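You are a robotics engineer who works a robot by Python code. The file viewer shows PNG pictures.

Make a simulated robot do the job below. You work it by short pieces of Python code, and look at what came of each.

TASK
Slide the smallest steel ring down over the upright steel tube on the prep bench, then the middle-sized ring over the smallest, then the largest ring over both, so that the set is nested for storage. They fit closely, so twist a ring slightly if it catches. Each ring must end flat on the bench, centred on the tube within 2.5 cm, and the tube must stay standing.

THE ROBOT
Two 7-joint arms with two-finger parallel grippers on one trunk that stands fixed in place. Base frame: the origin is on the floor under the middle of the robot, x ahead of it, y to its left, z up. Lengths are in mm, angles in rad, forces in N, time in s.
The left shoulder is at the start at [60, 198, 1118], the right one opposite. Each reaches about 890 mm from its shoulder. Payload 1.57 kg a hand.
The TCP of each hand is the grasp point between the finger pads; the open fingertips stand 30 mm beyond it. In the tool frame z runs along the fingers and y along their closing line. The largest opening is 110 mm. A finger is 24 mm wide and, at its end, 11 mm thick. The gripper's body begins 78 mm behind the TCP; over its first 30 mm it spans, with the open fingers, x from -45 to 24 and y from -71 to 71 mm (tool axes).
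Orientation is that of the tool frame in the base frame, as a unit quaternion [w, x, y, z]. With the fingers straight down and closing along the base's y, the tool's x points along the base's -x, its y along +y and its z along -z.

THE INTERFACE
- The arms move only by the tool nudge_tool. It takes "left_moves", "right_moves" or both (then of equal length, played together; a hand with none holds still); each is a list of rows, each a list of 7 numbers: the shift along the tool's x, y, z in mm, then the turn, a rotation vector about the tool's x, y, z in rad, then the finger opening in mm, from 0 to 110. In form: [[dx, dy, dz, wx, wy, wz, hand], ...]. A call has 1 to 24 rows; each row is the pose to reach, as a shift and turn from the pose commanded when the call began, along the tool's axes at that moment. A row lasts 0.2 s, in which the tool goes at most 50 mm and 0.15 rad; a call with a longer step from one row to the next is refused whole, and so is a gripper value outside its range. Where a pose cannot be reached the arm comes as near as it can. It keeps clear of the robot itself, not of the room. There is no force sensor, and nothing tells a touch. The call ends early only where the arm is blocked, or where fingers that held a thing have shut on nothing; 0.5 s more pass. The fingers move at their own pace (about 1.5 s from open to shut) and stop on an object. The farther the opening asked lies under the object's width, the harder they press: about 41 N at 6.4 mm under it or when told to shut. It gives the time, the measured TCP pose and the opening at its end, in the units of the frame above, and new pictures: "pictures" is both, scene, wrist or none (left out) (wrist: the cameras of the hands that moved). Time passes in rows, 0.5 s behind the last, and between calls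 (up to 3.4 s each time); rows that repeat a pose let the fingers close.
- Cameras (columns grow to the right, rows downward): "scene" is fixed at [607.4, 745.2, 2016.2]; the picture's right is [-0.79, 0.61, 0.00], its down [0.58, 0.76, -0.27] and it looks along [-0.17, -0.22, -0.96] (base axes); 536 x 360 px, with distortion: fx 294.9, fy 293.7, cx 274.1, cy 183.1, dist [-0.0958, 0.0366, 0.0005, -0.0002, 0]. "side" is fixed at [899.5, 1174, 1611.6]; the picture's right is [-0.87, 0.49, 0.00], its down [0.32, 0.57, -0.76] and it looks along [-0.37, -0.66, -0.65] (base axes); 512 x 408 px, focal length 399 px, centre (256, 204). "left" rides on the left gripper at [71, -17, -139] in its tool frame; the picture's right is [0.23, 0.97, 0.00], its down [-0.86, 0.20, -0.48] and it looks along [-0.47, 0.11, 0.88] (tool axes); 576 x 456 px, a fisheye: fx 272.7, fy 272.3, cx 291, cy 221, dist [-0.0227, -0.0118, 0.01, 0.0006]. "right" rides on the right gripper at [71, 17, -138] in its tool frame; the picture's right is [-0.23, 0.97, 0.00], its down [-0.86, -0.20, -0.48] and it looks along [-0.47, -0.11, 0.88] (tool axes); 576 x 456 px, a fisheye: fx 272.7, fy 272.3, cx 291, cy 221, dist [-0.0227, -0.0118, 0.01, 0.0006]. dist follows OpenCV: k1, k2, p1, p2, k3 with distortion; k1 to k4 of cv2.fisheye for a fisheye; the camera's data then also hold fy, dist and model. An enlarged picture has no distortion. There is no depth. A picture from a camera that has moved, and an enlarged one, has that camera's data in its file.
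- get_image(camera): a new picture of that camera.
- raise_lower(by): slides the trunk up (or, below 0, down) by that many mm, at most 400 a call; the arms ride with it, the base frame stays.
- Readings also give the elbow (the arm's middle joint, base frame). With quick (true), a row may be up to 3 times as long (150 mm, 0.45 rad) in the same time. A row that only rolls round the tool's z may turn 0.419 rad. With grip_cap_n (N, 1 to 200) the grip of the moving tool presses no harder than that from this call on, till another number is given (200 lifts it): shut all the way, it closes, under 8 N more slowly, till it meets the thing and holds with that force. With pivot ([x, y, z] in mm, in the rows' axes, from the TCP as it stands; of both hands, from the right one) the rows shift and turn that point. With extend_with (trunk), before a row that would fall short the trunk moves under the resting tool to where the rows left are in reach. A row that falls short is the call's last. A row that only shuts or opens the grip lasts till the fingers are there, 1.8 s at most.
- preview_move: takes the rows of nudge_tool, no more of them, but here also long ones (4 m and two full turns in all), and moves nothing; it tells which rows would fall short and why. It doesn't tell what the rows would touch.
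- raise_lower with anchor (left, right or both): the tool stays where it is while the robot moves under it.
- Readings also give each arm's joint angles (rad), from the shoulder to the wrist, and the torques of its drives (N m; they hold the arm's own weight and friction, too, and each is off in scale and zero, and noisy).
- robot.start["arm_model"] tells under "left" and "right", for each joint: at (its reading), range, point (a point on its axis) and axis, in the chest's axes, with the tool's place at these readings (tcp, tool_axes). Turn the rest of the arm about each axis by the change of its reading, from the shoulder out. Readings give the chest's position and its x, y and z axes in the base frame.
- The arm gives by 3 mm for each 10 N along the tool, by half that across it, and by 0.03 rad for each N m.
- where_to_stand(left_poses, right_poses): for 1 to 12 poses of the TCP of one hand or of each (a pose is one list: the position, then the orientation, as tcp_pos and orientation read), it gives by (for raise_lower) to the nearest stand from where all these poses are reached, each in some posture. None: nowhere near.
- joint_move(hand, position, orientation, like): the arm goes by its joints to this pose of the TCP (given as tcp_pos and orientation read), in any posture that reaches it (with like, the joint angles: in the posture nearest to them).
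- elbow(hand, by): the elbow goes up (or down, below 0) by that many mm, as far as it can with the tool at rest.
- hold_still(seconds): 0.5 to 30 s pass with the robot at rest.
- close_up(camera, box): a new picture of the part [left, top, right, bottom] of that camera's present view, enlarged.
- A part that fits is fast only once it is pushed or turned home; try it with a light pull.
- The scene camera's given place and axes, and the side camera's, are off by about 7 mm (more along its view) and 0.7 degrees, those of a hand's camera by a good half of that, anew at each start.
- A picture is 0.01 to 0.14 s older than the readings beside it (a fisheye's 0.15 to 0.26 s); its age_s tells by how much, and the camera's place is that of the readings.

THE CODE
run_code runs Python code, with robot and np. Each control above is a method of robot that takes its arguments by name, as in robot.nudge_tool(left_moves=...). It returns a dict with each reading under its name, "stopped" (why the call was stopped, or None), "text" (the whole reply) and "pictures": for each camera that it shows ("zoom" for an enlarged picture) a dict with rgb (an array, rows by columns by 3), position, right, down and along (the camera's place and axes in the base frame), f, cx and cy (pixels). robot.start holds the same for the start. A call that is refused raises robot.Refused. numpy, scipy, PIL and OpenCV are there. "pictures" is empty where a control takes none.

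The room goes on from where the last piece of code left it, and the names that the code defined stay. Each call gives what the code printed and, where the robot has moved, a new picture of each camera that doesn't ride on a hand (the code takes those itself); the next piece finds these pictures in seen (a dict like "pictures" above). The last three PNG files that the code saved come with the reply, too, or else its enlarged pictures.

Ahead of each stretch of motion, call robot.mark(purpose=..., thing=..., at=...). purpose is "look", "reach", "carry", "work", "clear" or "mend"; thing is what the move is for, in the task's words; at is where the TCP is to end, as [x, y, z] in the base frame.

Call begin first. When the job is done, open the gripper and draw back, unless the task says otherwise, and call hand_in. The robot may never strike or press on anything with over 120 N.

Request:
begin()

```text
The code runs in /workdir/runs/start0.
time: 0.0
left_tcp_pos: [291.1, 430.5, 1159.6]
left_orientation: [0.0, 0.0, 1.0, -0.001]
left_width: 109.9
left_joint angles: [0.923, -0.389, 0.307, 1.904, -0.169, 1.403, -0.614]
left_joint torques: [-1.86, -4.76, 1.49, -6.63, -0.04, -0.02, -0.07]
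left_elbow: [17.5, 230.5, 1423.9]
right_tcp_pos: [388.5, 45.2, 1130.4]
right_orientation: [0.0, 0.0, 1.0, 0.0]
right_width: 110.1
right_joint angles: [-0.941, 0.358, -0.215, 1.691, -0.188, 1.342, 0.796]
right_joint torques: [-3.4, -9.98, 1.61, -8.31, 0.21, -0.03, -0.11]
right_elbow: [149.5, -188.9, 1417.1]
trunk travel left (down, up): [-566.0, 24.0]
chest position: [0.7, 1.7, 1118.0]
chest axes: [[1.0, 0.0, -0.0008], [0.0, 1.0, -0.0009], [0.0008, 0.0009, 1.0]]
at 0 s; pictures: scene, side
```

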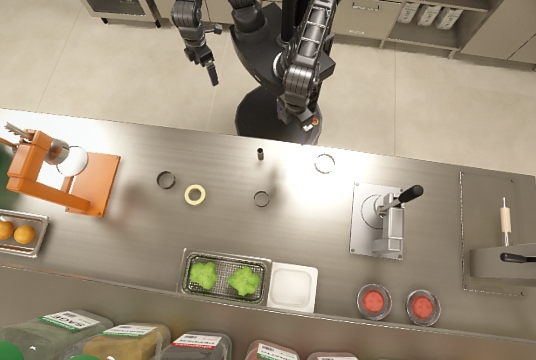

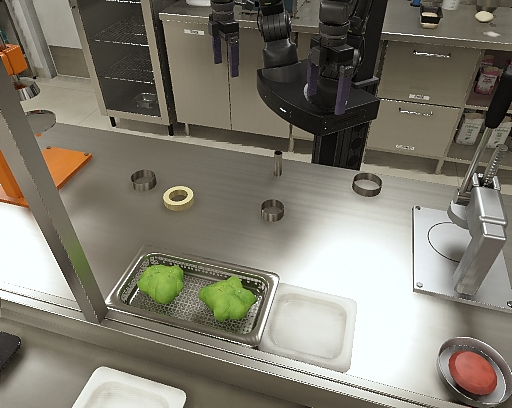

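```python
print(robot.start.keys())
for k,v in robot.start.items():
    if k not in ('pictures',): print(k, v)
for k,v in robot.start['pictures'].items():
    print(k, {a:b for a,b in v.items() if a!='rgb'})
z1=robot.close_up(camera='side', box=[110,120,400,240])
z2=robot.close_up(camera='scene', box=[145,125,345,225])
for z in (z1,z2):
    print({a:(b if a!='rgb' else b.shape) for a,b in z['pictures']['zoom'].items()})
```

```text
dict_keys(['stopped', 'text', 'time', 'left_tcp_pos', 'left_orientation', 'left_width', 'left_joint angles', 'left_joint torques', 'left_elbow', 'right_tcp_pos', 'right_orientation', 'right_width', 'right_joint angles', 'right_joint torques', 'right_elbow', 'trunk travel left (down, up)', 'chest position', 'chest axes', 'pictures', 'arm_model'])
stopped None
text time: 0.0
left_tcp_pos: [291.1, 430.5, 1159.6]
left_orientation: [0.0, 0.0, 1.0, -0.001]
left_width: 109.9
left_joint angles: [0.923, -0.389, 0.307, 1.904, -0.169, 1.403, -0.614]
left_joint torques: [-1.86, -4.76, 1.49, -6.63, -0.04, -0.02, -0.07]
left_elbow: [17.5, 230.5, 1423.9]
right_tcp_pos: [388.5, 45.2, 1130.4]
right_orientation: [0.0, 0.0, 1.0, 0.0]
right_width: 110.1
right_joint angles: [-0.941, 0.358, -0.215, 1.691, -0.188, 1.342, 0.796]
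right_joint torques: [-3.4, -9.98, 1.61, -8.31, 0.21, -0.03, -0.11]
right_elbow: [149.5, -188.9, 1417.1]
trunk travel left (down, up): [-566.0, 24.0]
chest position: [0.7, 1.7, 1118.0]
chest axes: [[1.0, 0.0, -0.0008], [0.0, 1.0, -0.0009], [0.0008, 0.0009, 1.0]]
time 0.0
left_tcp_pos [291.1, 430.5, 1159.6]
left_orientation [0.0, 0.0, 1.0, -0.001]
left_width 109.9
left_joint angles [0.923, -0.389, 0.307, 1.904, -0.169, 1.403, -0.614]
left_joint torques [-1.86, -4.76, 1.49, -6.63, -0.04, -0.02, -0.07]
left_elbow [17.5, 230.5, 1423.9]
right_tcp_pos [388.5, 45.2, 1130.4]
right_orientation [0.0, 0.0, 1.0, 0.0]
right_width 110.1
right_joint angles [-0.941, 0.358, -0.215, 1.691, -0.188, 1.342, 0.796]
right_joint torques [-3.4, -9.98, 1.61, -8.31, 0.21, -0.03, -0.11]
right_elbow [149.5, -188.9, 1417.1]
trunk travel left (down, up) [-566.0, 24.0]
chest position [0.7, 1.7, 1118.0]
chest axes [[1.0, 0.0, -0.0008], [0.0, 1.0, -0.0009], [0.0008, 0.0009, 1.0]]
arm_model {'left': {'at': [0.92276, -0.38834, 0.30753, 1.90468, -0.1693, 1.4029, -0.61366], 'range': [[-2.25147, 2.25147], [-1.46608, 2.05949], [-2.56563, 2.56563], [0.03491, 2.56563], [-2.86234, 2.86234], [-1.41372, 1.41372], [-3.00197, 3.00197]], 'point': [[59.2, 142.6, -150.2], [59.1, 197.5, 0.5], [37.9, 200.5, 90.3], [16.4, 229.7, 305.9], [104.2, 298.9, 323.2], [287.8, 428.3, 285.3], [287.9, 428.4, 215.3]], 'axis': [[-0.0007, 0.3421, 0.9397], [-0.7971, 0.5672, -0.2071], [0.2294, -0.0329, -0.9728], [-0.5905, 0.7898, -0.166], [-0.8062, -0.5679, 0.1661], [-0.5759, 0.8176, 0.0003], [-0.0007, -0.0008, 1.0]], 'slides': [False, False, False, False, False, False, False], 'tcp': [288.0, 428.5, 42.3], 'tool_axes': [[-1.0, -0.0001, -0.0007], [-0.0001, 1.0, 0.0008], [0.0007, 0.0008, -1.0]]}, 'right': {'at': [-0.94126, 0.35692, -0.21485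, 1.69053, -0.1885, 1.34268, 0.7957], 'range': [[-2.25147, 2.25147], [-1.46608, 2.05949], [-2.56563, 2.56563], [0.03491, 2.56563], [-2.86234, 2.86234], [-1.41372, 1.41372], [-3.00197, 3.00197]], 'point': [[59.2, -144.3, -150.4], [59.1, -199.4, 0.1], [78.1, -204.6, 90.4], [147.9, -191.8, 297.1], [231.4, -116.2, 307.6], [386.7, 42.4, 256.4], [386.8, 42.4, 186.4]], 'axis': [[0.0007, 0.3437, -0.9391], [-0.8085, 0.5529, 0.2017], [0.205, -0.0568, 0.9771], [-0.6723, 0.7174, 0.1827], [0.6818, 0.6962, -0.2248], [-0.7145, 0.6997, 0.0002], [0.0008, 0.001, -1.0]], 'slides': [False, False, False, False, False, False, False], 'tcp': [386.9, 42.6, 13.4], 'tool_axes': [[-1.0, -0.0002, -0.0008], [-0.0002, 1.0, 0.001], [0.0008, 0.001, -1.0]]}}
scene {'position': array([ 607.4,  745.2, 2016.2]), 'right': array([-0.7949,  0.6067,  0.    ]), 'down': array([ 0.5835,  0.7645, -0.2739]), 'along': array([-0.1662, -0.2177, -0.9618]), 'f': 294.9, 'cx': 274.1, 'cy': 183.1, 'fy': 293.7, 'dist': array([-0.0958,  0.0366,  0.0005, -0.0002,  0.    ]), 'model': 'radial', 'age_s': 0.13}
right {'position': array([ 317.1,   59.5, 1269.3]), 'right': array([2.256e-01, 9.742e-01, 1.000e-04]), 'down': array([ 0.8565, -0.1984,  0.4764]), 'along': array([ 0.4641, -0.1074, -0.8793]), 'f': 272.7, 'cx': 291.0, 'cy': 221.0, 'fy': 272.3, 'dist': array([-0.0227, -0.0118,  0.01  ,  0.0006]), 'model': 'fisheye', 'age_s': 0.211}
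left {'position': array([ 219.7,  412.9, 1297.9]), 'right': array([-2.278e-01,  9.737e-01, -5.000e-04]), 'down': array([0.8559, 0.2004, 0.4767]), 'along': array([ 0.4642,  0.1082, -0.8791]), 'f': 272.7, 'cx': 291.0, 'cy': 221.0, 'fy': 272.3, 'dist': array([-0.0227, -0.0118,  0.01  ,  0.0006]), 'model': 'fisheye', 'age_s': 0.203}
side {'position': array([ 899.5, 1174. , 1611.6]), 'right': array([-0.8741,  0.4858,  0.    ]), 'down': array([ 0.3163,  0.5691, -0.759 ]), 'along': array([-0.3687, -0.6634, -0.6511]), 'f': 399.1, 'cx': 256.0, 'cy': 204.0, 'age_s': 0.123}
{'position': array([ 899.5, 1174. , 1611.6]), 'right': array([-0.8741,  0.4858,  0.    ]), 'down': array([ 0.3163,  0.5691, -0.759 ]), 'along': array([-0.3687, -0.6634, -0.6511]), 'f': 704.6, 'cx': 257.8, 'cy': 246.4, 'age_s': 0.123, 'rgb': (408, 512, 3)}
{'position': array([ 607.4,  745.2, 2016.2]), 'right': array([-0.7949,  0.6067,  0.    ]), 'down': array([ 0.5835,  0.7645, -0.2739]), 'along': array([-0.1662, -0.2177, -0.9618]), 'f': 777.0, 'cx': 347.3, 'cy': 200.7, 'age_s': 0.13, 'rgb': (357, 536, 3)}
at 0 s; pictures: 002_zoom.png, 003_zoom.png
```

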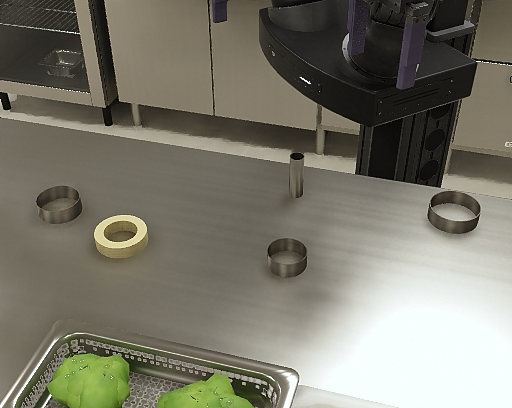

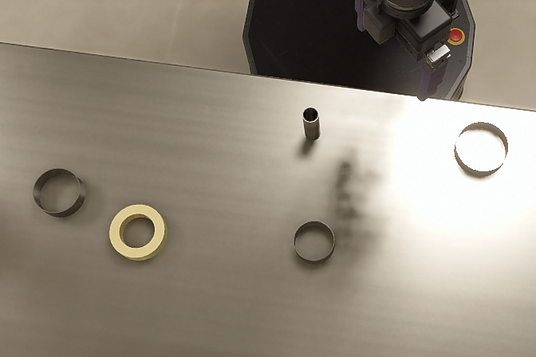

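```python
from PIL import Image
import cv2
Z={}
locs={'side':{'tube':(278,163),'A':(272,210),'B':(143,180),'C':(367,184)},'scene':{'tube':(260,154),'A':(262,199),'B':(166,180),'C':(324,164)}}
for cam in locs:
    ims=[]
    for n,(u,v) in locs[cam].items():
        r=robot.close_up(camera=cam, box=[u-30,v-22,u+30,v+22])
        Z[cam,n]=r['pictures']['zoom']
        p=Z[cam,n]
        print(cam,n,p['rgb'].shape,p['f'],p['cx'],p['cy'])
        ims.append(p['rgb'])
    Image.fromarray(np.vstack([np.hstack(ims[:2]),np.hstack(ims[2:])])).save(f'{cam}_z.png')
L0=robot.get_image(camera='left')['pictures']['left']; R0=robot.get_image(camera='right')['pictures']['right']
Image.fromarray(np.hstack([L0['rgb'],R0['rgb']])).save('wr.png')
```

```text
side tube (408, 512, 3) 3405.4 68.3 553.9
side A (408, 512, 3) 3405.4 119.5 152.8
side B (408, 512, 3) 3405.4 1220.3 408.8
side C (408, 512, 3) 3405.4 -691.2 374.7
scene tube (357, 536, 3) 2369.2 381.7 414.7
scene A (357, 536, 3) 2374.0 365.9 49.6
scene B (357, 536, 3) 2336.8 1138.2 204.1
scene C (357, 536, 3) 2364.5 -135.5 333.9
at 0 s; pictures: side_z.png, scene_z.png, wr.png
```

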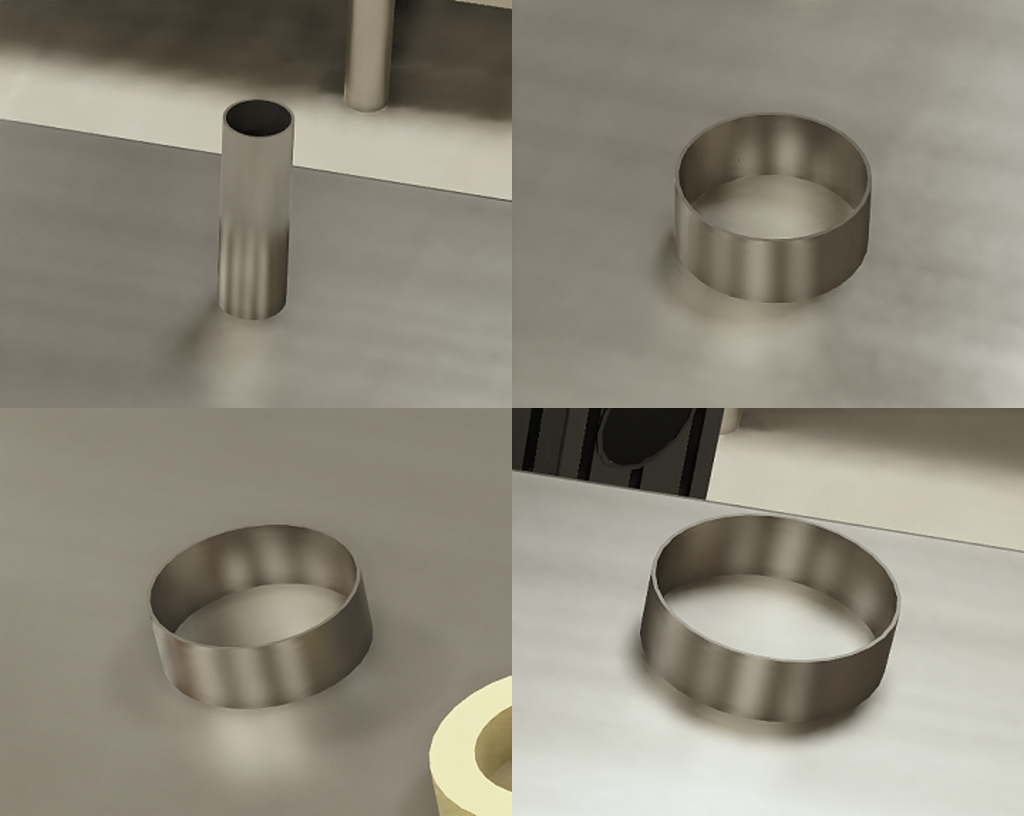

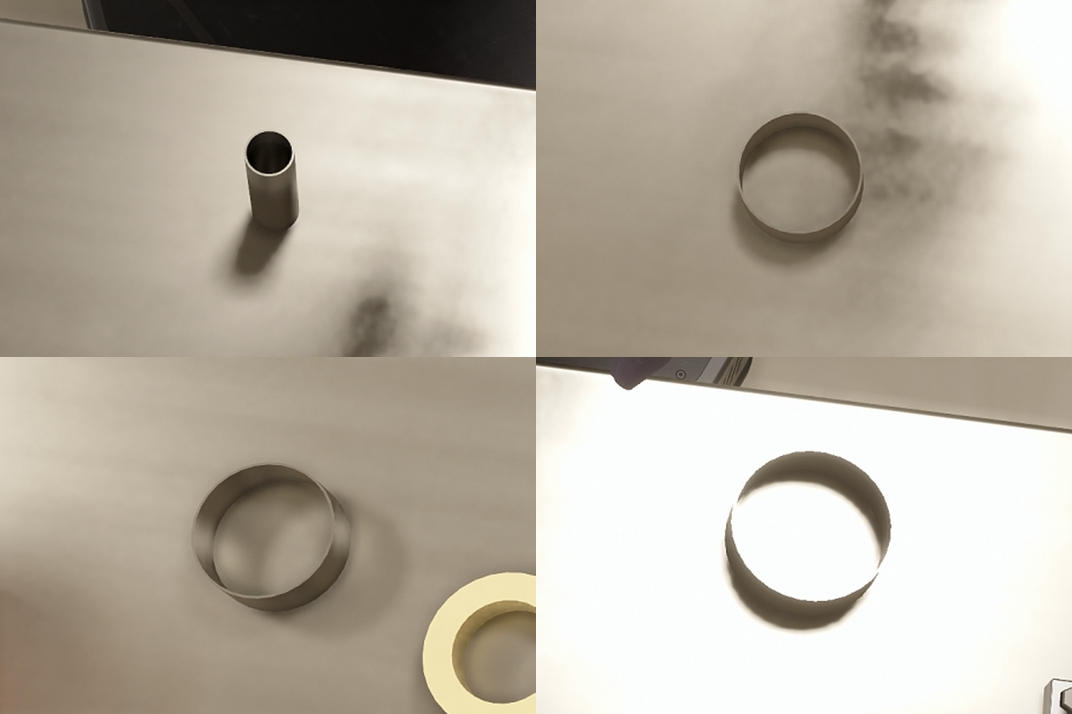

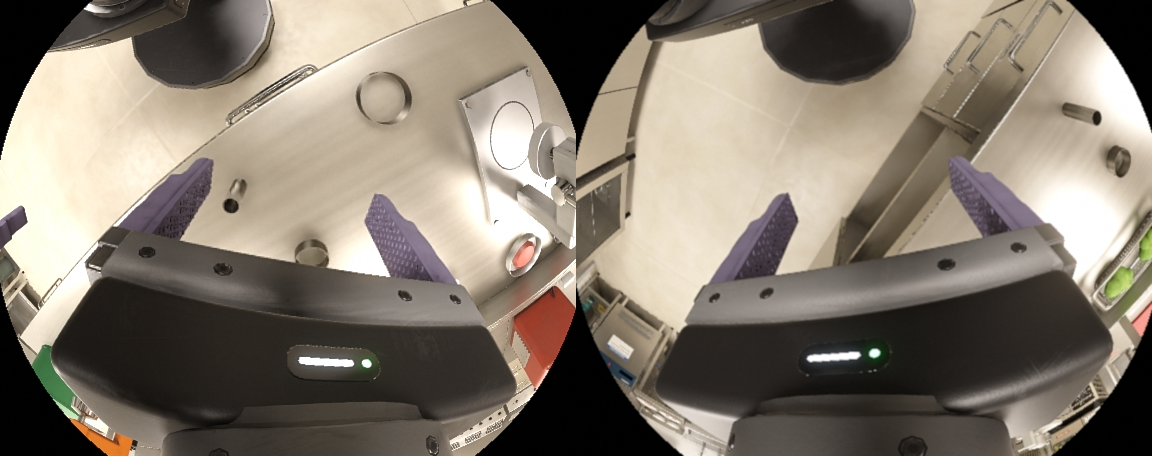

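```python
def ray(p,u,v):
    fy=p.get('fy',p['f'])
    if p.get('model')=='fisheye':
        K=np.array([[p['f'],0,p['cx']],[0,fy,p['cy']],[0,0,1.]])
        x,y=cv2.fisheye.undistortPoints(np.array([[[u,v]]],float),K,np.array(p['dist'],float))[0,0]
    elif p.get('model')=='radial':
        K=np.array([[p['f'],0,p['cx']],[0,fy,p['cy']],[0,0,1.]])
        x,y=cv2.undistortPoints(np.array([[[u,v]]],float),K,np.array(p['dist'],float))[0,0]
    else:
        x,y=(u-p['cx'])/p['f'],(v-p['cy'])/fy
    d=x*np.array(p['right'])+y*np.array(p['down'])+np.array(p['along'])
    return np.array(p['position'],float),d/np.linalg.norm(d)
def proj(p,X):
    X=np.atleast_2d(np.array(X,float))-p['position']
    c=np.stack([X@p['right'],X@p['down'],X@p['along']],1)
    x=c[:,0]/c[:,2];y=c[:,1]/c[:,2]
    if p.get('model')=='fisheye':
        r=np.hypot(c[:,0],c[:,1]);th=np.arctan2(r,c[:,2]);k=p['dist']
        td=th*(1+k[0]*th**2+k[1]*th**4+k[2]*th**6+k[3]*th**8)
        x=td*c[:,0]/r;y=td*c[:,1]/r
    elif p.get('model')=='radial':
        k=p['dist'];r2=x*x+y*y;s=1+k[0]*r2+k[1]*r2*r2+k[4]*r2**3
        x,y=x*s+2*k[2]*x*y+k[3]*(r2+2*x*x),y*s+k[2]*(r2+2*y*y)+2*k[3]*x*y
    return np.stack([p['f']*x+p['cx'],p.get('fy',p['f'])*y+p['cy']],1)
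def tri(rs):
    A=np.zeros((3,3));b=np.zeros(3)
    for o,d in rs:
        M=np.eye(3)-np.outer(d,d);A+=M;b+=M@o
    X=np.linalg.solve(A,b)
    return X,[np.linalg.norm(np.cross(X-o,d)) for o,d in rs]
def onz(p,u,v,z):
    o,d=ray(p,u,v);return o+d*(z-o[2])/d[2]
top={'side':{'tube':(258.5,118),'A':(773.5-512,176),'B':(255.5,586-408),'C':(775.5-512,588-408)},
'scene':{'tube':(269.5,153),'A':(800-536,173),'B':(264,530-357),'C':(811-536,526-357)}}
wid={'side':{'tube':72,'A':197,'B':214,'C':251},'scene':{'tube':49,'A':124,'B':144,'C':160}}
for n in ['tube','A','B','C']:
    X,e=tri([ray(Z[c,n],*top[c][n]) for c in top])
    print(n,X.round(1),np.round(e,1),[round(wid[c][n]/Z[c,n]['f']*((X-Z[c,n]['position'])@Z[c,n]['along']),1) for c in top])
print(tri([ray(Z['side','tube'],252,301),ray(Z['scene','tube'],275,208)]))
print('tube top',tri([ray(L0,231,205.5),ray(R0,1097-576,118)]))
print('tube top',tri([ray(L0,231,205.5),ray(R0,1097-576,118)]+[ray(Z[c,'tube'],*top[c]['tube']) for c in top]))
ims=[]
for cam,n,(u,v),h in [('left','tube',(235,196),40),('left','A',(311,252),40),('left','C',(384,98),50),('right','tube',(506,114),40),('right','A',(542,160),33)]:
    p=robot.close_up(camera=cam, box=[u-h,v-h*.8,u+h,v+h*.8])['pictures']['zoom'];Z[cam,n]=p;ims.append(p['rgb'])
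    print({a:(b if a!='rgb' else b.shape) for a,b in p.items()})
Image.fromarray(np.hstack(ims[:3])).save('l.png');Image.fromarray(np.hstack(ims[3:])).save('r.png')
```

```text
tube [393.5 384.8 996.6] [3.2 3.2] [np.float64(23.5), np.float64(22.6)]
A [493.1 523.2 945.5] [3.2 3.2] [np.float64(58.7), np.float64(57.3)]
B [743.1 237.6 944.2] [2.6 2.6] [np.float64(70.0), np.float64(69.0)]
C [213.  560.2 947.6] [4.3 4.3] [np.float64(80.5), np.float64(76.7)]
(array([392.74354068, 383.47739205, 921.55140896]), [np.float64(3.69727500787948), np.float64(3.697275007879342)])
tube top (array([383.20456059, 370.29102996, 980.14634745]), [np.float64(0.2849395560887221), np.float64(0.28493955608871696)])
tube top (array([385.05345124, 372.3410397 , 980.09600761]), [np.float64(2.907406224826178), np.float64(1.8156949416864212), np.float64(6.077429394696548), np.float64(8.542608338067012)])
{'position': array([ 219.7,  412.9, 1297.9]), 'right': array([-2.278e-01,  9.737e-01, -5.000e-04]), 'down': array([0.8559, 0.2004, 0.4767]), 'along': array([ 0.4642,  0.1082, -0.8791]), 'f': 1823.8, 'cx': 683.4, 'cy': 466.5, 'age_s': 0.203, 'rgb': (576, 576, 3)}
{'position': array([ 219.7,  412.9, 1297.9]), 'right': array([-2.278e-01,  9.737e-01, -5.000e-04]), 'down': array([0.8559, 0.2004, 0.4767]), 'along': array([ 0.4642,  0.1082, -0.8791]), 'f': 1896.9, 'cx': 142.2, 'cy': 63.6, 'age_s': 0.203, 'rgb': (576, 576, 3)}
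{'position': array([ 219.7,  412.9, 1297.9]), 'right': array([-2.278e-01,  9.737e-01, -5.000e-04]), 'down': array([0.8559, 0.2004, 0.4767]), 'along': array([ 0.4642,  0.1082, -0.8791]), 'f': 1093.3, 'cx': -180.3, 'cy': 893.4, 'age_s': 0.203, 'rgb': (576, 576, 3)}
{'position': array([ 317.1,   59.5, 1269.3]), 'right': array([2.256e-01, 9.742e-01, 1.000e-04]), 'down': array([ 0.8565, -0.1984,  0.4764]), 'along': array([ 0.4641, -0.1074, -0.8793]), 'f': 632.3, 'cx': -497.3, 'cy': 687.4, 'age_s': 0.211, 'rgb': (576, 576, 3)}
{'position': array([ 317.1,   59.5, 1269.3]), 'right': array([2.256e-01, 9.742e-01, 1.000e-04]), 'down': array([ 0.8565, -0.1984,  0.4764]), 'along': array([ 0.4641, -0.1074, -0.8793]), 'f': 639.5, 'cx': -682.5, 'cy': 535.9, 'age_s': 0.211, 'rgb': (576, 576, 3)}
at 0 s; pictures: l.png, r.png
```

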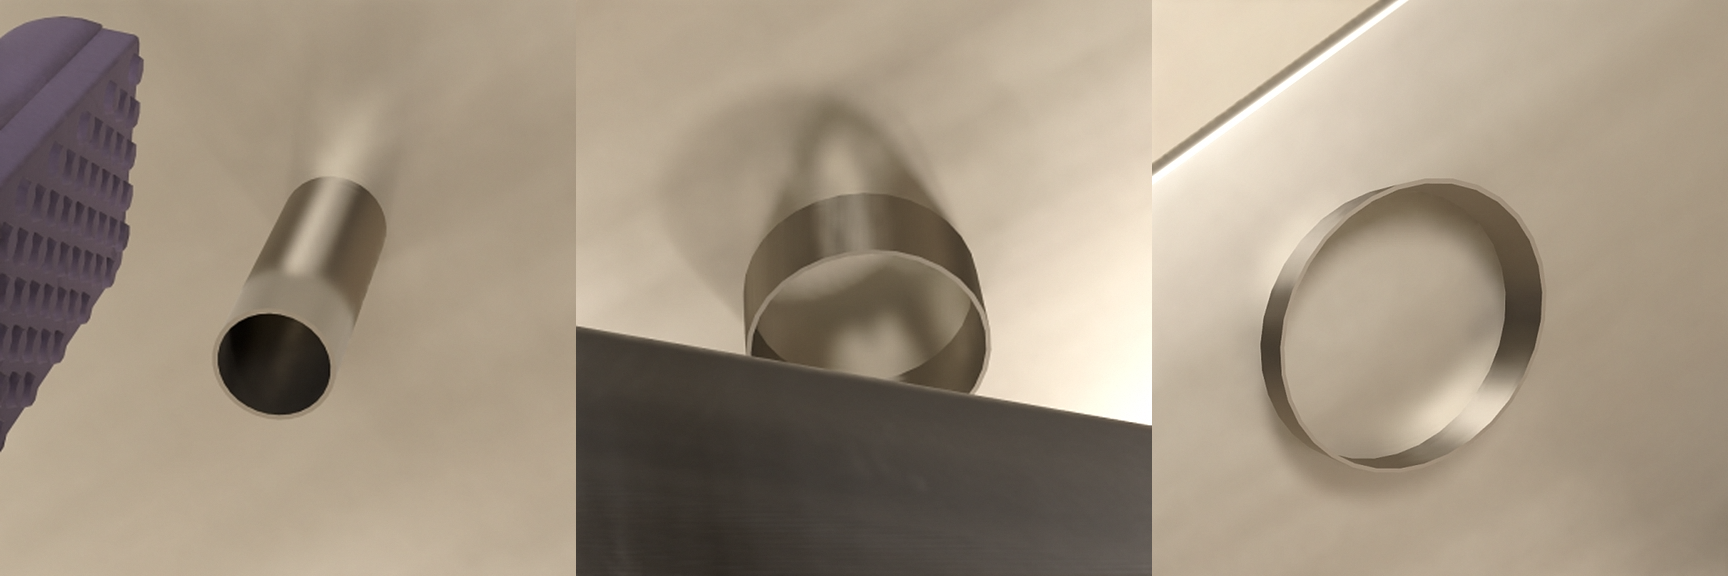

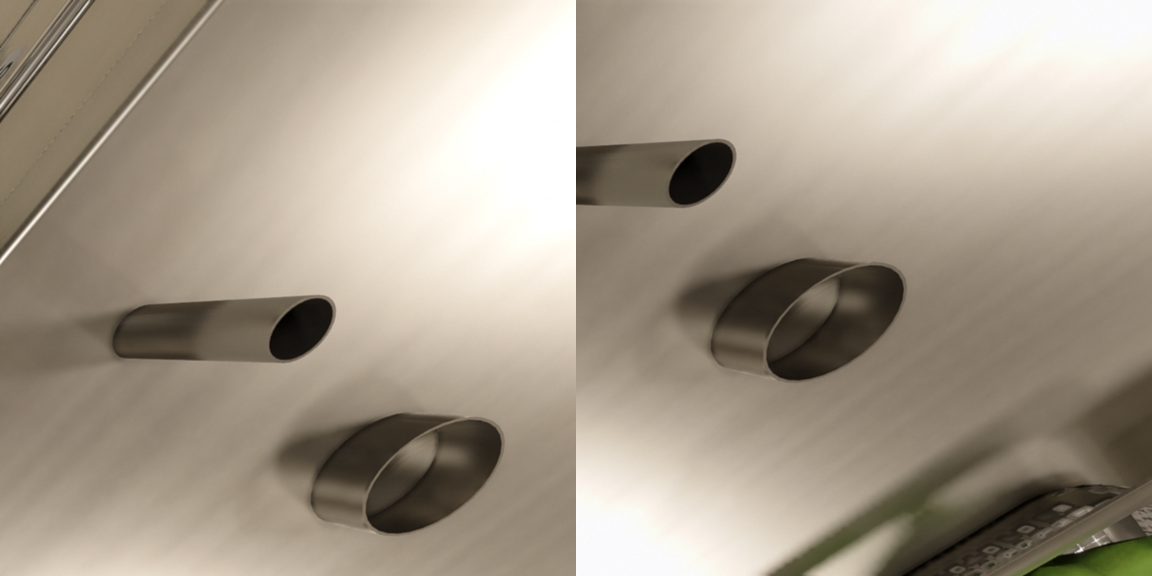

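```python
from scipy.optimize import least_squares, minimize
from scipy.spatial.transform import Rotation as Rot, Slerp
from scipy.ndimage import map_coordinates, gaussian_filter
def Rq(q): return Rot.from_quat([q[1],q[2],q[3],q[0]])
def qR(R):
    q=R.as_quat(); return [float(q[3]),float(q[0]),float(q[1]),float(q[2])]
def corr(p,e):
    # e: shift in camera axes (mm), rotation in camera axes (rad)
    M=np.stack([p['right'],p['down'],p['along']],1)
    q=dict(p); q['position']=p['position']+M@e[:3]
    M2=M@Rot.from_rotvec(e[3:]).as_matrix()
    q['right'],q['down'],q['along']=M2.T
    return q
# hand-picked points of outer top rims (T) and outer bottom edges (Bo)
pk={('left','tube'):{'T':[(213,358),(268,309),(335,368),(281,419)],'Bo':[(332,177),(305,184),(372,194),(386,225)]},
('left','A'):{'T':[(746-576,345),(870-576,250),(991-576,345),(975-576,392),(790-576,277),(950-576,275)],'Bo':[(865-576,193),(790-576,214),(940-576,215)]},
('left','C'):{'T':[(1435-1152,178),(1546-1152,300),(1397-1152,472),(1280-1152,345)],'Bo':[(1261-1152,345),(1272-1152,280)]},
('right','tube'):{'T':[(336,313),(320,295),(268,345),(285,362)],'Bo':[(113,342),(124,318)]},
('right','A'):{'T':[(907-576,288),(876-576,262),(764-576,354),(797-576,382)],'Bo':[(711-576,345),(735-576,297),(775-576,267)]},
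('side','tube'):{'T':[(223,118),(258,99),(294,119),(258,138)],'Bo':[(252,320),(222,310),(283,310)]},
('side','A'):{'T':[(675-512,176),(773-512,112),(872-512,179),(773-512,240)],'Bo':[(773-512,302)]},
('side','B'):{'T':[(148,600-408),(275,524-408),(362,572-408),(232,648-408)],'Bo':[(245,708-408),(373,630-408)]},
('side','C'):{'T':[(650-512,575-408),(755-512,513-408),(901-512,602-408),(800-512,663-408)],'Bo':[(790-512,721-408),(640-512,635-408)]},
('scene','tube'):{'T':[(245,153),(269,130),(294,153),(269,176)],'Bo':[(276,230)]},
('scene','A'):{'T':[(738-536,173),(800-536,112),(862-536,173),(800-536,234)],'Bo':[]},
('scene','B'):{'T':[(192,533-357),(268,463-357),(336,526-357),(260,598-357)],'Bo':[]},
('scene','C'):{'T':[(808-536,451-357),(891-536,527-357),(815-536,602-357),(731-536,524-357)],'Bo':[]}}
names=['tube','A','B','C'];cams=['left','right','side','scene']
def unpack(x):
    return x[0],{n:x[1+4*i:5+4*i] for i,n in enumerate(names)},{c:x[17+6*i:23+6*i] for i,c in enumerate(cams)}
def res(x):
    zb,ob,ce=unpack(x);r=[]
    for (c,n),d in pk.items():
        p=corr(Z[c,n],ce[c]);o=ob[n]
        for k,z in(('T',zb+o[3]),('Bo',zb)):
            for u,v in d[k]:
                r.append((np.linalg.norm(onz(p,u,v,z)[:2]-o[:2])-o[2])/(0.3 if c=='left' else 0.5))
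    for c in cams:
        s=0.55 if c in('left','right') else 1
        r+=list(ce[c]/(s*np.array([4,4,7,.007,.007,.007])))
    return np.array(r)
x0=np.r_[905,383,370,12,78,485,513,30,25,735,220,35,25,200,550,40,25,np.zeros(24)]
S=least_squares(res,x0,x_scale='jac');zb,ob,ce=unpack(S.x)
sd=np.sqrt(np.diag(np.linalg.inv(S.jac.T@S.jac)))
np.set_printoptions(suppress=True,precision=3,linewidth=160)
print(zb,ob,ce,S.cost,sd[:17],sep='\n')
ps=corr(robot.start['pictures']['scene'],ce['scene'])
for n,(u,v),z in [('tape',(195,194),zb+18),('juicer',(120,156),zb),('juicer',(103,217),zb),('press',(353,183),zb),('press',(349,253),zb),('edge',(100,119),zb),('edge',(400,157),zb),('basket',(185,249),zb),('basket',(272,259),zb)]:
    print(n,onz(ps,u,v,z))
```

```text
902.7291851409695
{'tube': array([385.498, 371.01 ,  11.703,  74.591]), 'A': array([486.518, 513.569,  29.643,  25.076]), 'B': array([742.904, 226.427,  34.467,  24.774]), 'C': array([198.852, 547.424,  39.747,  24.518])}
{'left': array([ 0.563, -0.251, -1.341, -0.004,  0.002,  0.009]), 'right': array([ 0.297,  1.028,  1.2  , -0.001, -0.003, -0.002]), 'side': array([ 2.85 ,  2.572,  5.24 , -0.003, -0.006, -0.003]), 'scene': array([-2.332, -2.804, -3.001,  0.004,  0.005, -0.009])}
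26.21935859721167
[2.922 1.811 1.666 0.105 0.441 1.931 1.84  0.154 0.282 2.652 2.229 0.229 0.499 1.933 1.924 0.204 0.441]
tape [680.96  345.077 920.729]
juicer [847.37   12.363 902.729]
juicer [1026.375  198.124  902.729]
press [155.46  676.535 902.729]
press [347.105 874.488 902.729]
edge [ 837.683 -197.791  902.729]
edge [-77.811 710.584 902.729]
basket [828.643 494.89  902.729]
basket [589.219 718.032 902.729]
at 0 s; pictures: none, as the robot has not moved
```

```python
R_down=Rq([0,0,1,0])
def ori(yaw=0,tilt=0):
    return Rot.from_euler('z',yaw,degrees=True)*Rot.from_euler('y',-tilt,degrees=True)*R_down
print(ori(0,20).as_matrix())
st=robot.start
cur={'p':np.array(st['left_tcp_pos']),'R':Rq(st['left_orientation']),'w':110.}
def row(p,R,w):
    return [float(a) for a in np.r_[cur['R'].inv().apply(np.array(p)-cur['p']),(cur['R'].inv()*R).as_rotvec(),w]]
for tilt in (0,10,15,20,25):
    R=ori(0,tilt);zt=R.as_matrix()[:,2]
    g=np.array([743,226,917])-20*zt
    t=np.array([385.5,371,917])-20*zt
    r=robot.preview_move(left_moves=[row(g+[0,0,60],R,90),row(g,R,90),row(t+[0,0,100],R,90),row(t,R,90)])
    print(tilt,r['text'])
    print(robot.where_to_stand(left_poses=[list(map(float,g))+qR(R)])['text'])
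R=ori()
print(robot.preview_move(left_moves=[row([486,513,938],R,90),row([385,371,1040],R,90),row([385,371,938],R,90),row([385,371,1040],R,90),row([199,547,1000],R,90),row([199,547,938],R,90)])['text'])
z=robot.close_up(camera='side',box=[290,40,380,125]);z=robot.close_up(camera='side',box=[190,10,280,95])
```

```text
[[-0.94   0.     0.342]
 [ 0.     1.     0.   ]
 [-0.342  0.    -0.94 ]]
0 left hand would fall short: row 1, 2 (row 1: joint 6 at its end (1 is at the shoulder); short by 101.0 mm and 0.0 rad; another posture of the arm reaches the last pose; with extend_with the robot looks for a place from which the rows are in reach)
by: None
10 left hand would fall short: row 1 (row 1: joint 6 at its end (1 is at the shoulder); short by 4.0 mm and 0.0 rad; another posture of the arm reaches the last pose; with extend_with the robot looks for a place from which the rows are in reach)
by: None
15 every row is in reach
by: None
20 every row is in reach
by: 0.0
25 every row is in reach
by: 0.0
every row is in reach
at 0 s; pictures: scene, side, 030_zoom.png, 031_zoom.png
```

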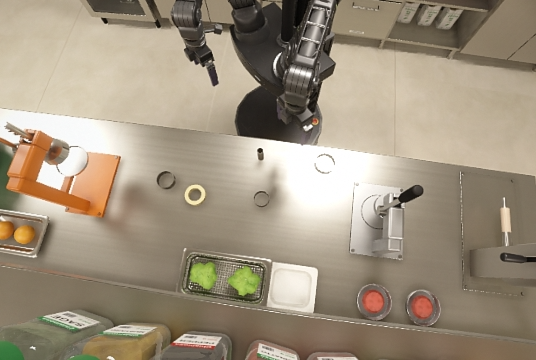

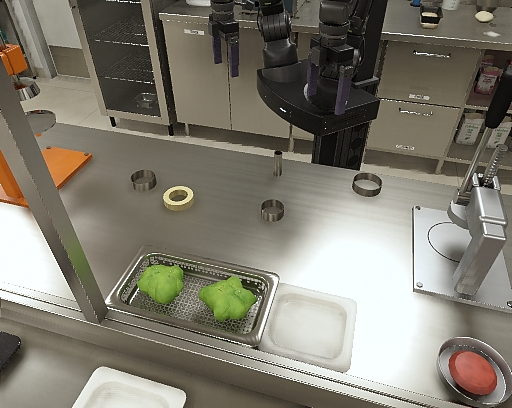

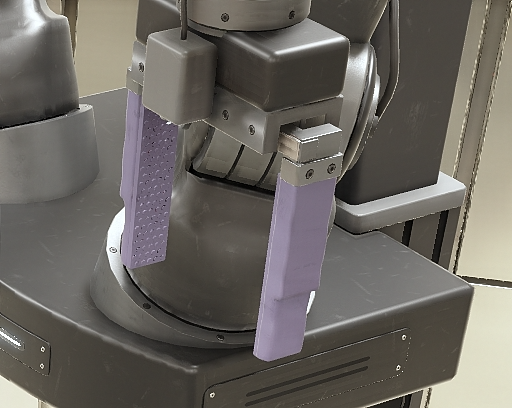

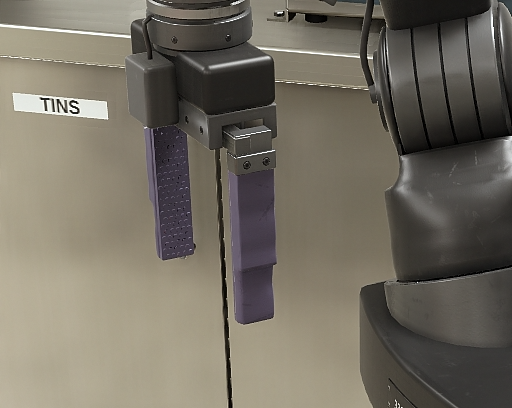

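```python
def smooth(n):
    t=np.arange(1,n+1)/n
    return 0.35*t+0.65*(0.5-0.5*np.cos(np.pi*t))
def path_rows(pts,R=None,w=None,n=None,step=35,rad=30,rot_span=(0,1),w_now=True):
    R=cur['R'] if R is None else R; w=cur['w'] if w is None else w
    P=[cur['p']]+[np.array(p,float) for p in pts]
    D=[P[0]]
    for i in range(1,len(P)-1):
        a,b,c=P[i-1],P[i],P[i+1]
        la,lc=np.linalg.norm(a-b),np.linalg.norm(c-b)
        p0=b+(a-b)/la*min(rad,la/2);p2=b+(c-b)/lc*min(rad,lc/2)
        D+=[(1-t)**2*p0+2*t*(1-t)*b+t*t*p2 for t in np.linspace(0,1,12)]
    D=np.array(D+[P[-1]])
    s=np.r_[0,np.cumsum(np.linalg.norm(np.diff(D,axis=0),axis=1)+1e-9)]
    rv=(cur['R'].inv()*R).as_rotvec()
    if n is None:
        n=int(min(24,max(2,np.ceil(s[-1]/step*1.37),np.ceil(np.linalg.norm(rv)/(rot_span[1]-rot_span[0])/0.12*1.37))))
    rows=[];poses=[]
    for f in smooth(n):
        p=np.array([np.interp(f*s[-1],s,D[:,k]) for k in range(3)])
        g=np.clip((f-rot_span[0])/(rot_span[1]-rot_span[0]),0,1)
        rows.append(row(p,cur['R']*Rot.from_rotvec(rv*g),w));poses.append(p)
    return rows,np.array(poses),R,w
def show(r):
    print(r['stopped'],r['time'],r['left_tcp_pos'],r['left_orientation'],r['left_width'],r['left_joint angles'],r['left_joint torques'],r['chest position'],'cmd',cur['p'])
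def go(pts,R=None,w=None,cap=None,**k):
    global last
    rows,poses,R,w=path_rows(pts,R,w,**k)
    kw={} if cap is None else {'grip_cap_n':cap}
    r=robot.nudge_tool(left_moves=rows,**kw)
    cur.update(p=poses[-1],R=R,w=w);last=r;show(r)
    if r['stopped']: print(r['text'])
    return r
def grip(w,cap=None):
    global last
    kw={} if cap is None else {'grip_cap_n':cap}
    r=robot.nudge_tool(left_moves=[[0,0,0,0,0,0,w]],**kw);cur['w']=w;last=r;show(r);return r
def circ(x,y,r,z,n=90):
    a=np.linspace(0,2*np.pi,n,endpoint=False)
    return np.stack([x+r*np.cos(a),y+r*np.sin(a),np.full(n,z)],1)
def zoom_on(cam,pts,m=8):
    f=robot.get_image(camera=cam)['pictures'][cam]
    uv=proj(corr(f,ce[cam]),pts);H,W=f['rgb'].shape[:2]
    lo=np.maximum(uv.min(0)-m,0);hi=np.minimum(uv.max(0)+m,[W,H])
    return robot.close_up(camera=cam,box=[int(lo[0]),int(lo[1]),int(hi[0]),int(hi[1])])['pictures']['zoom'],f
def cyl(o,z0=None):
    z0=zb if z0 is None else z0
    return np.vstack([circ(o[0],o[1],o[2],z0),circ(o[0],o[1],o[2],z0+o[3])])
def overlay(p,pts,cam='left',s=2):
    im=cv2.resize(p['rgb'],None,fx=s,fy=s,interpolation=cv2.INTER_CUBIC)
    for u,v in proj(corr(p,ce[cam]),pts):
        if abs(u)<5000 and abs(v)<5000: cv2.circle(im,(int(u*s),int(v*s)),1,(255,0,0),-1)
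    return im
A=ob['A']
tgt=[float(A[0]),float(A[1]),985.]
robot.mark(purpose='reach',thing='smallest steel ring',at=[tgt[0],tgt[1],938.])
go([tgt],R=ori(),w=84)
pA1,f=zoom_on('left',cyl(A))
Image.fromarray(overlay(f,np.vstack([cyl(ob[n]) for n in names]))).save('a.png');Image.fromarray(overlay(pA1,cyl(A))).save('b.png')
```

```text
None 3.4 [485.1, 511.9, 983.7] [-0.001, 0.0, 1.0, -0.001] 84.1 [0.803, 0.454, 0.36, 1.403, -0.503, 1.182, -0.326] [-5.87, -11.51, 3.75, -5.49, -0.03, 0.03, -0.06] [1.5, 1.2, 1117.6] cmd [486.518 513.569 985.   ]
at 3 s; pictures: scene, side, a.png, b.png
```

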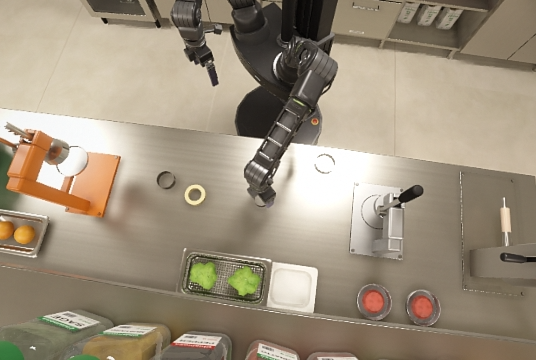

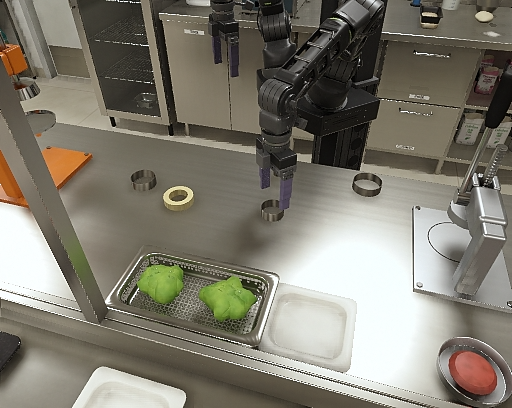

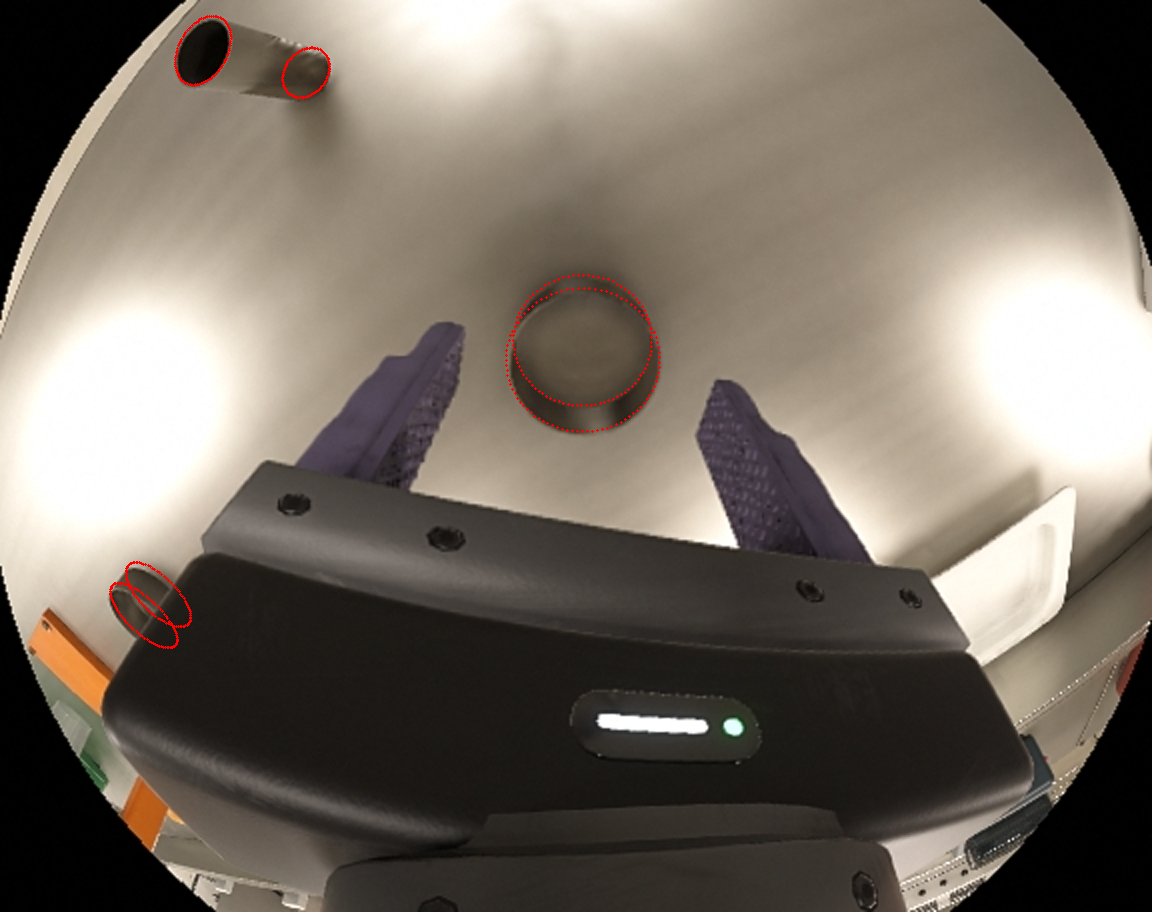

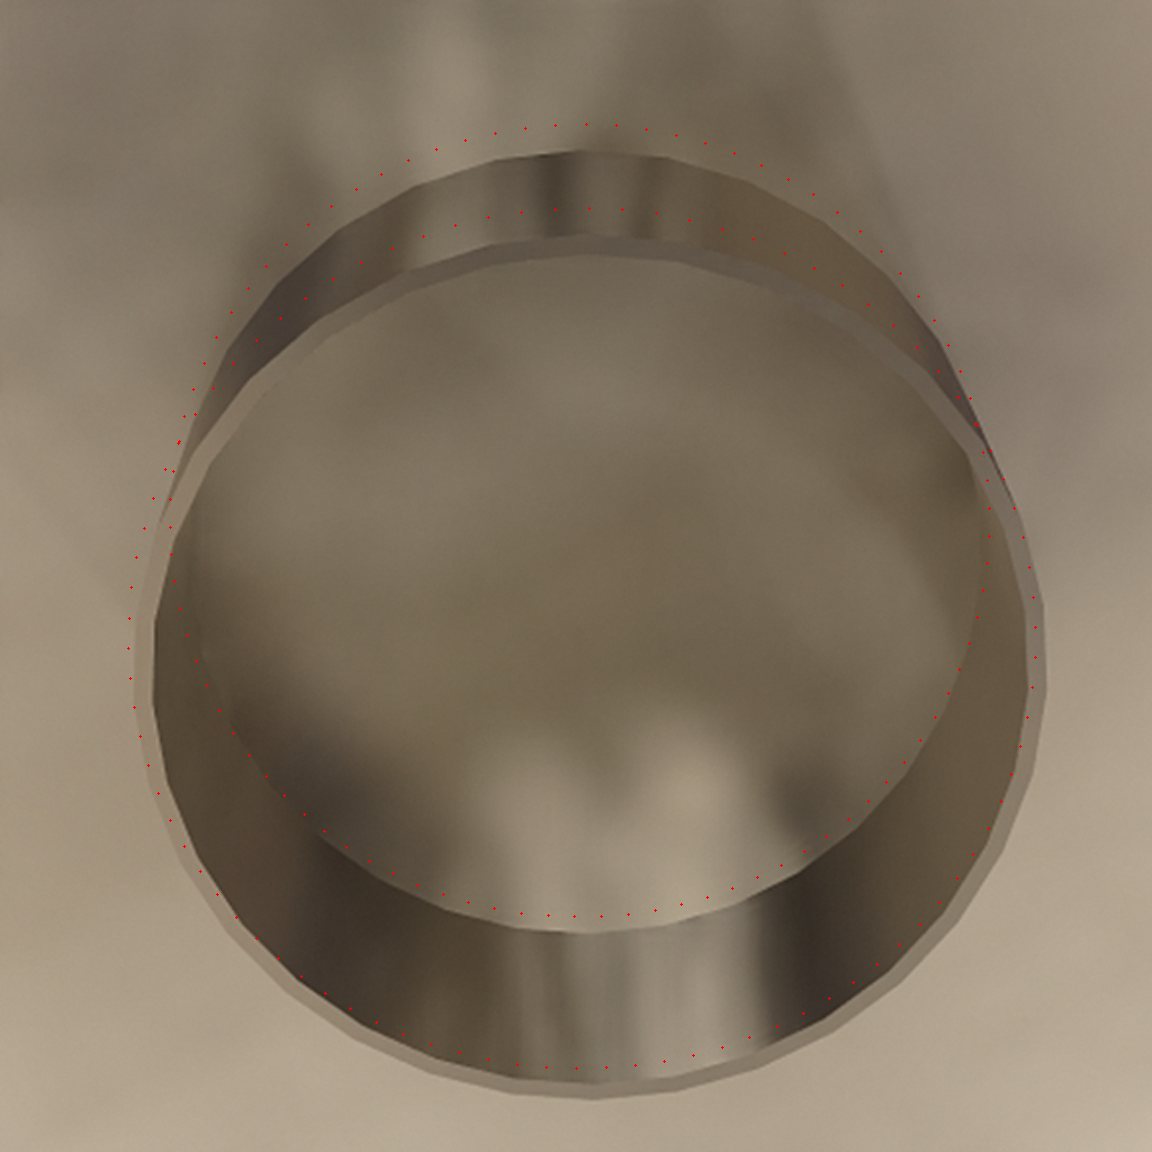

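```python
pT1,f=zoom_on('left',cyl(ob['tube']))
def tool2base(r,P): return np.array(r['left_tcp_pos'])+Rq(r['left_orientation']).apply(P)
def fingerpts(r,sg):
    w=r['left_width']/2
    P=[[x,sg*w,30] for x in np.linspace(-12,12,25)]+[[x,sg*w,z] for x in(-12,12) for z in np.linspace(0,30,31)]+[[12,sg*(w+k),30] for k in range(12)]
    return tool2base(r,np.array(P,float))
ims=[]
for sg in(-1,1):
    p,_=zoom_on('left',fingerpts(last,sg));ims.append(overlay(p,fingerpts(last,sg),s=1.5))
Image.fromarray(np.hstack(ims)).save('a.png');Image.fromarray(overlay(pT1,cyl(ob['tube']))).save('b.png')
pts=np.vstack([fingerpts(last,-1),fingerpts(last,1),cyl(A)])
p,_=zoom_on('side',pts);Image.fromarray(overlay(p,pts,'side')).save('c.png')
```

```text
at 3 s; pictures: a.png, b.png, c.png
```

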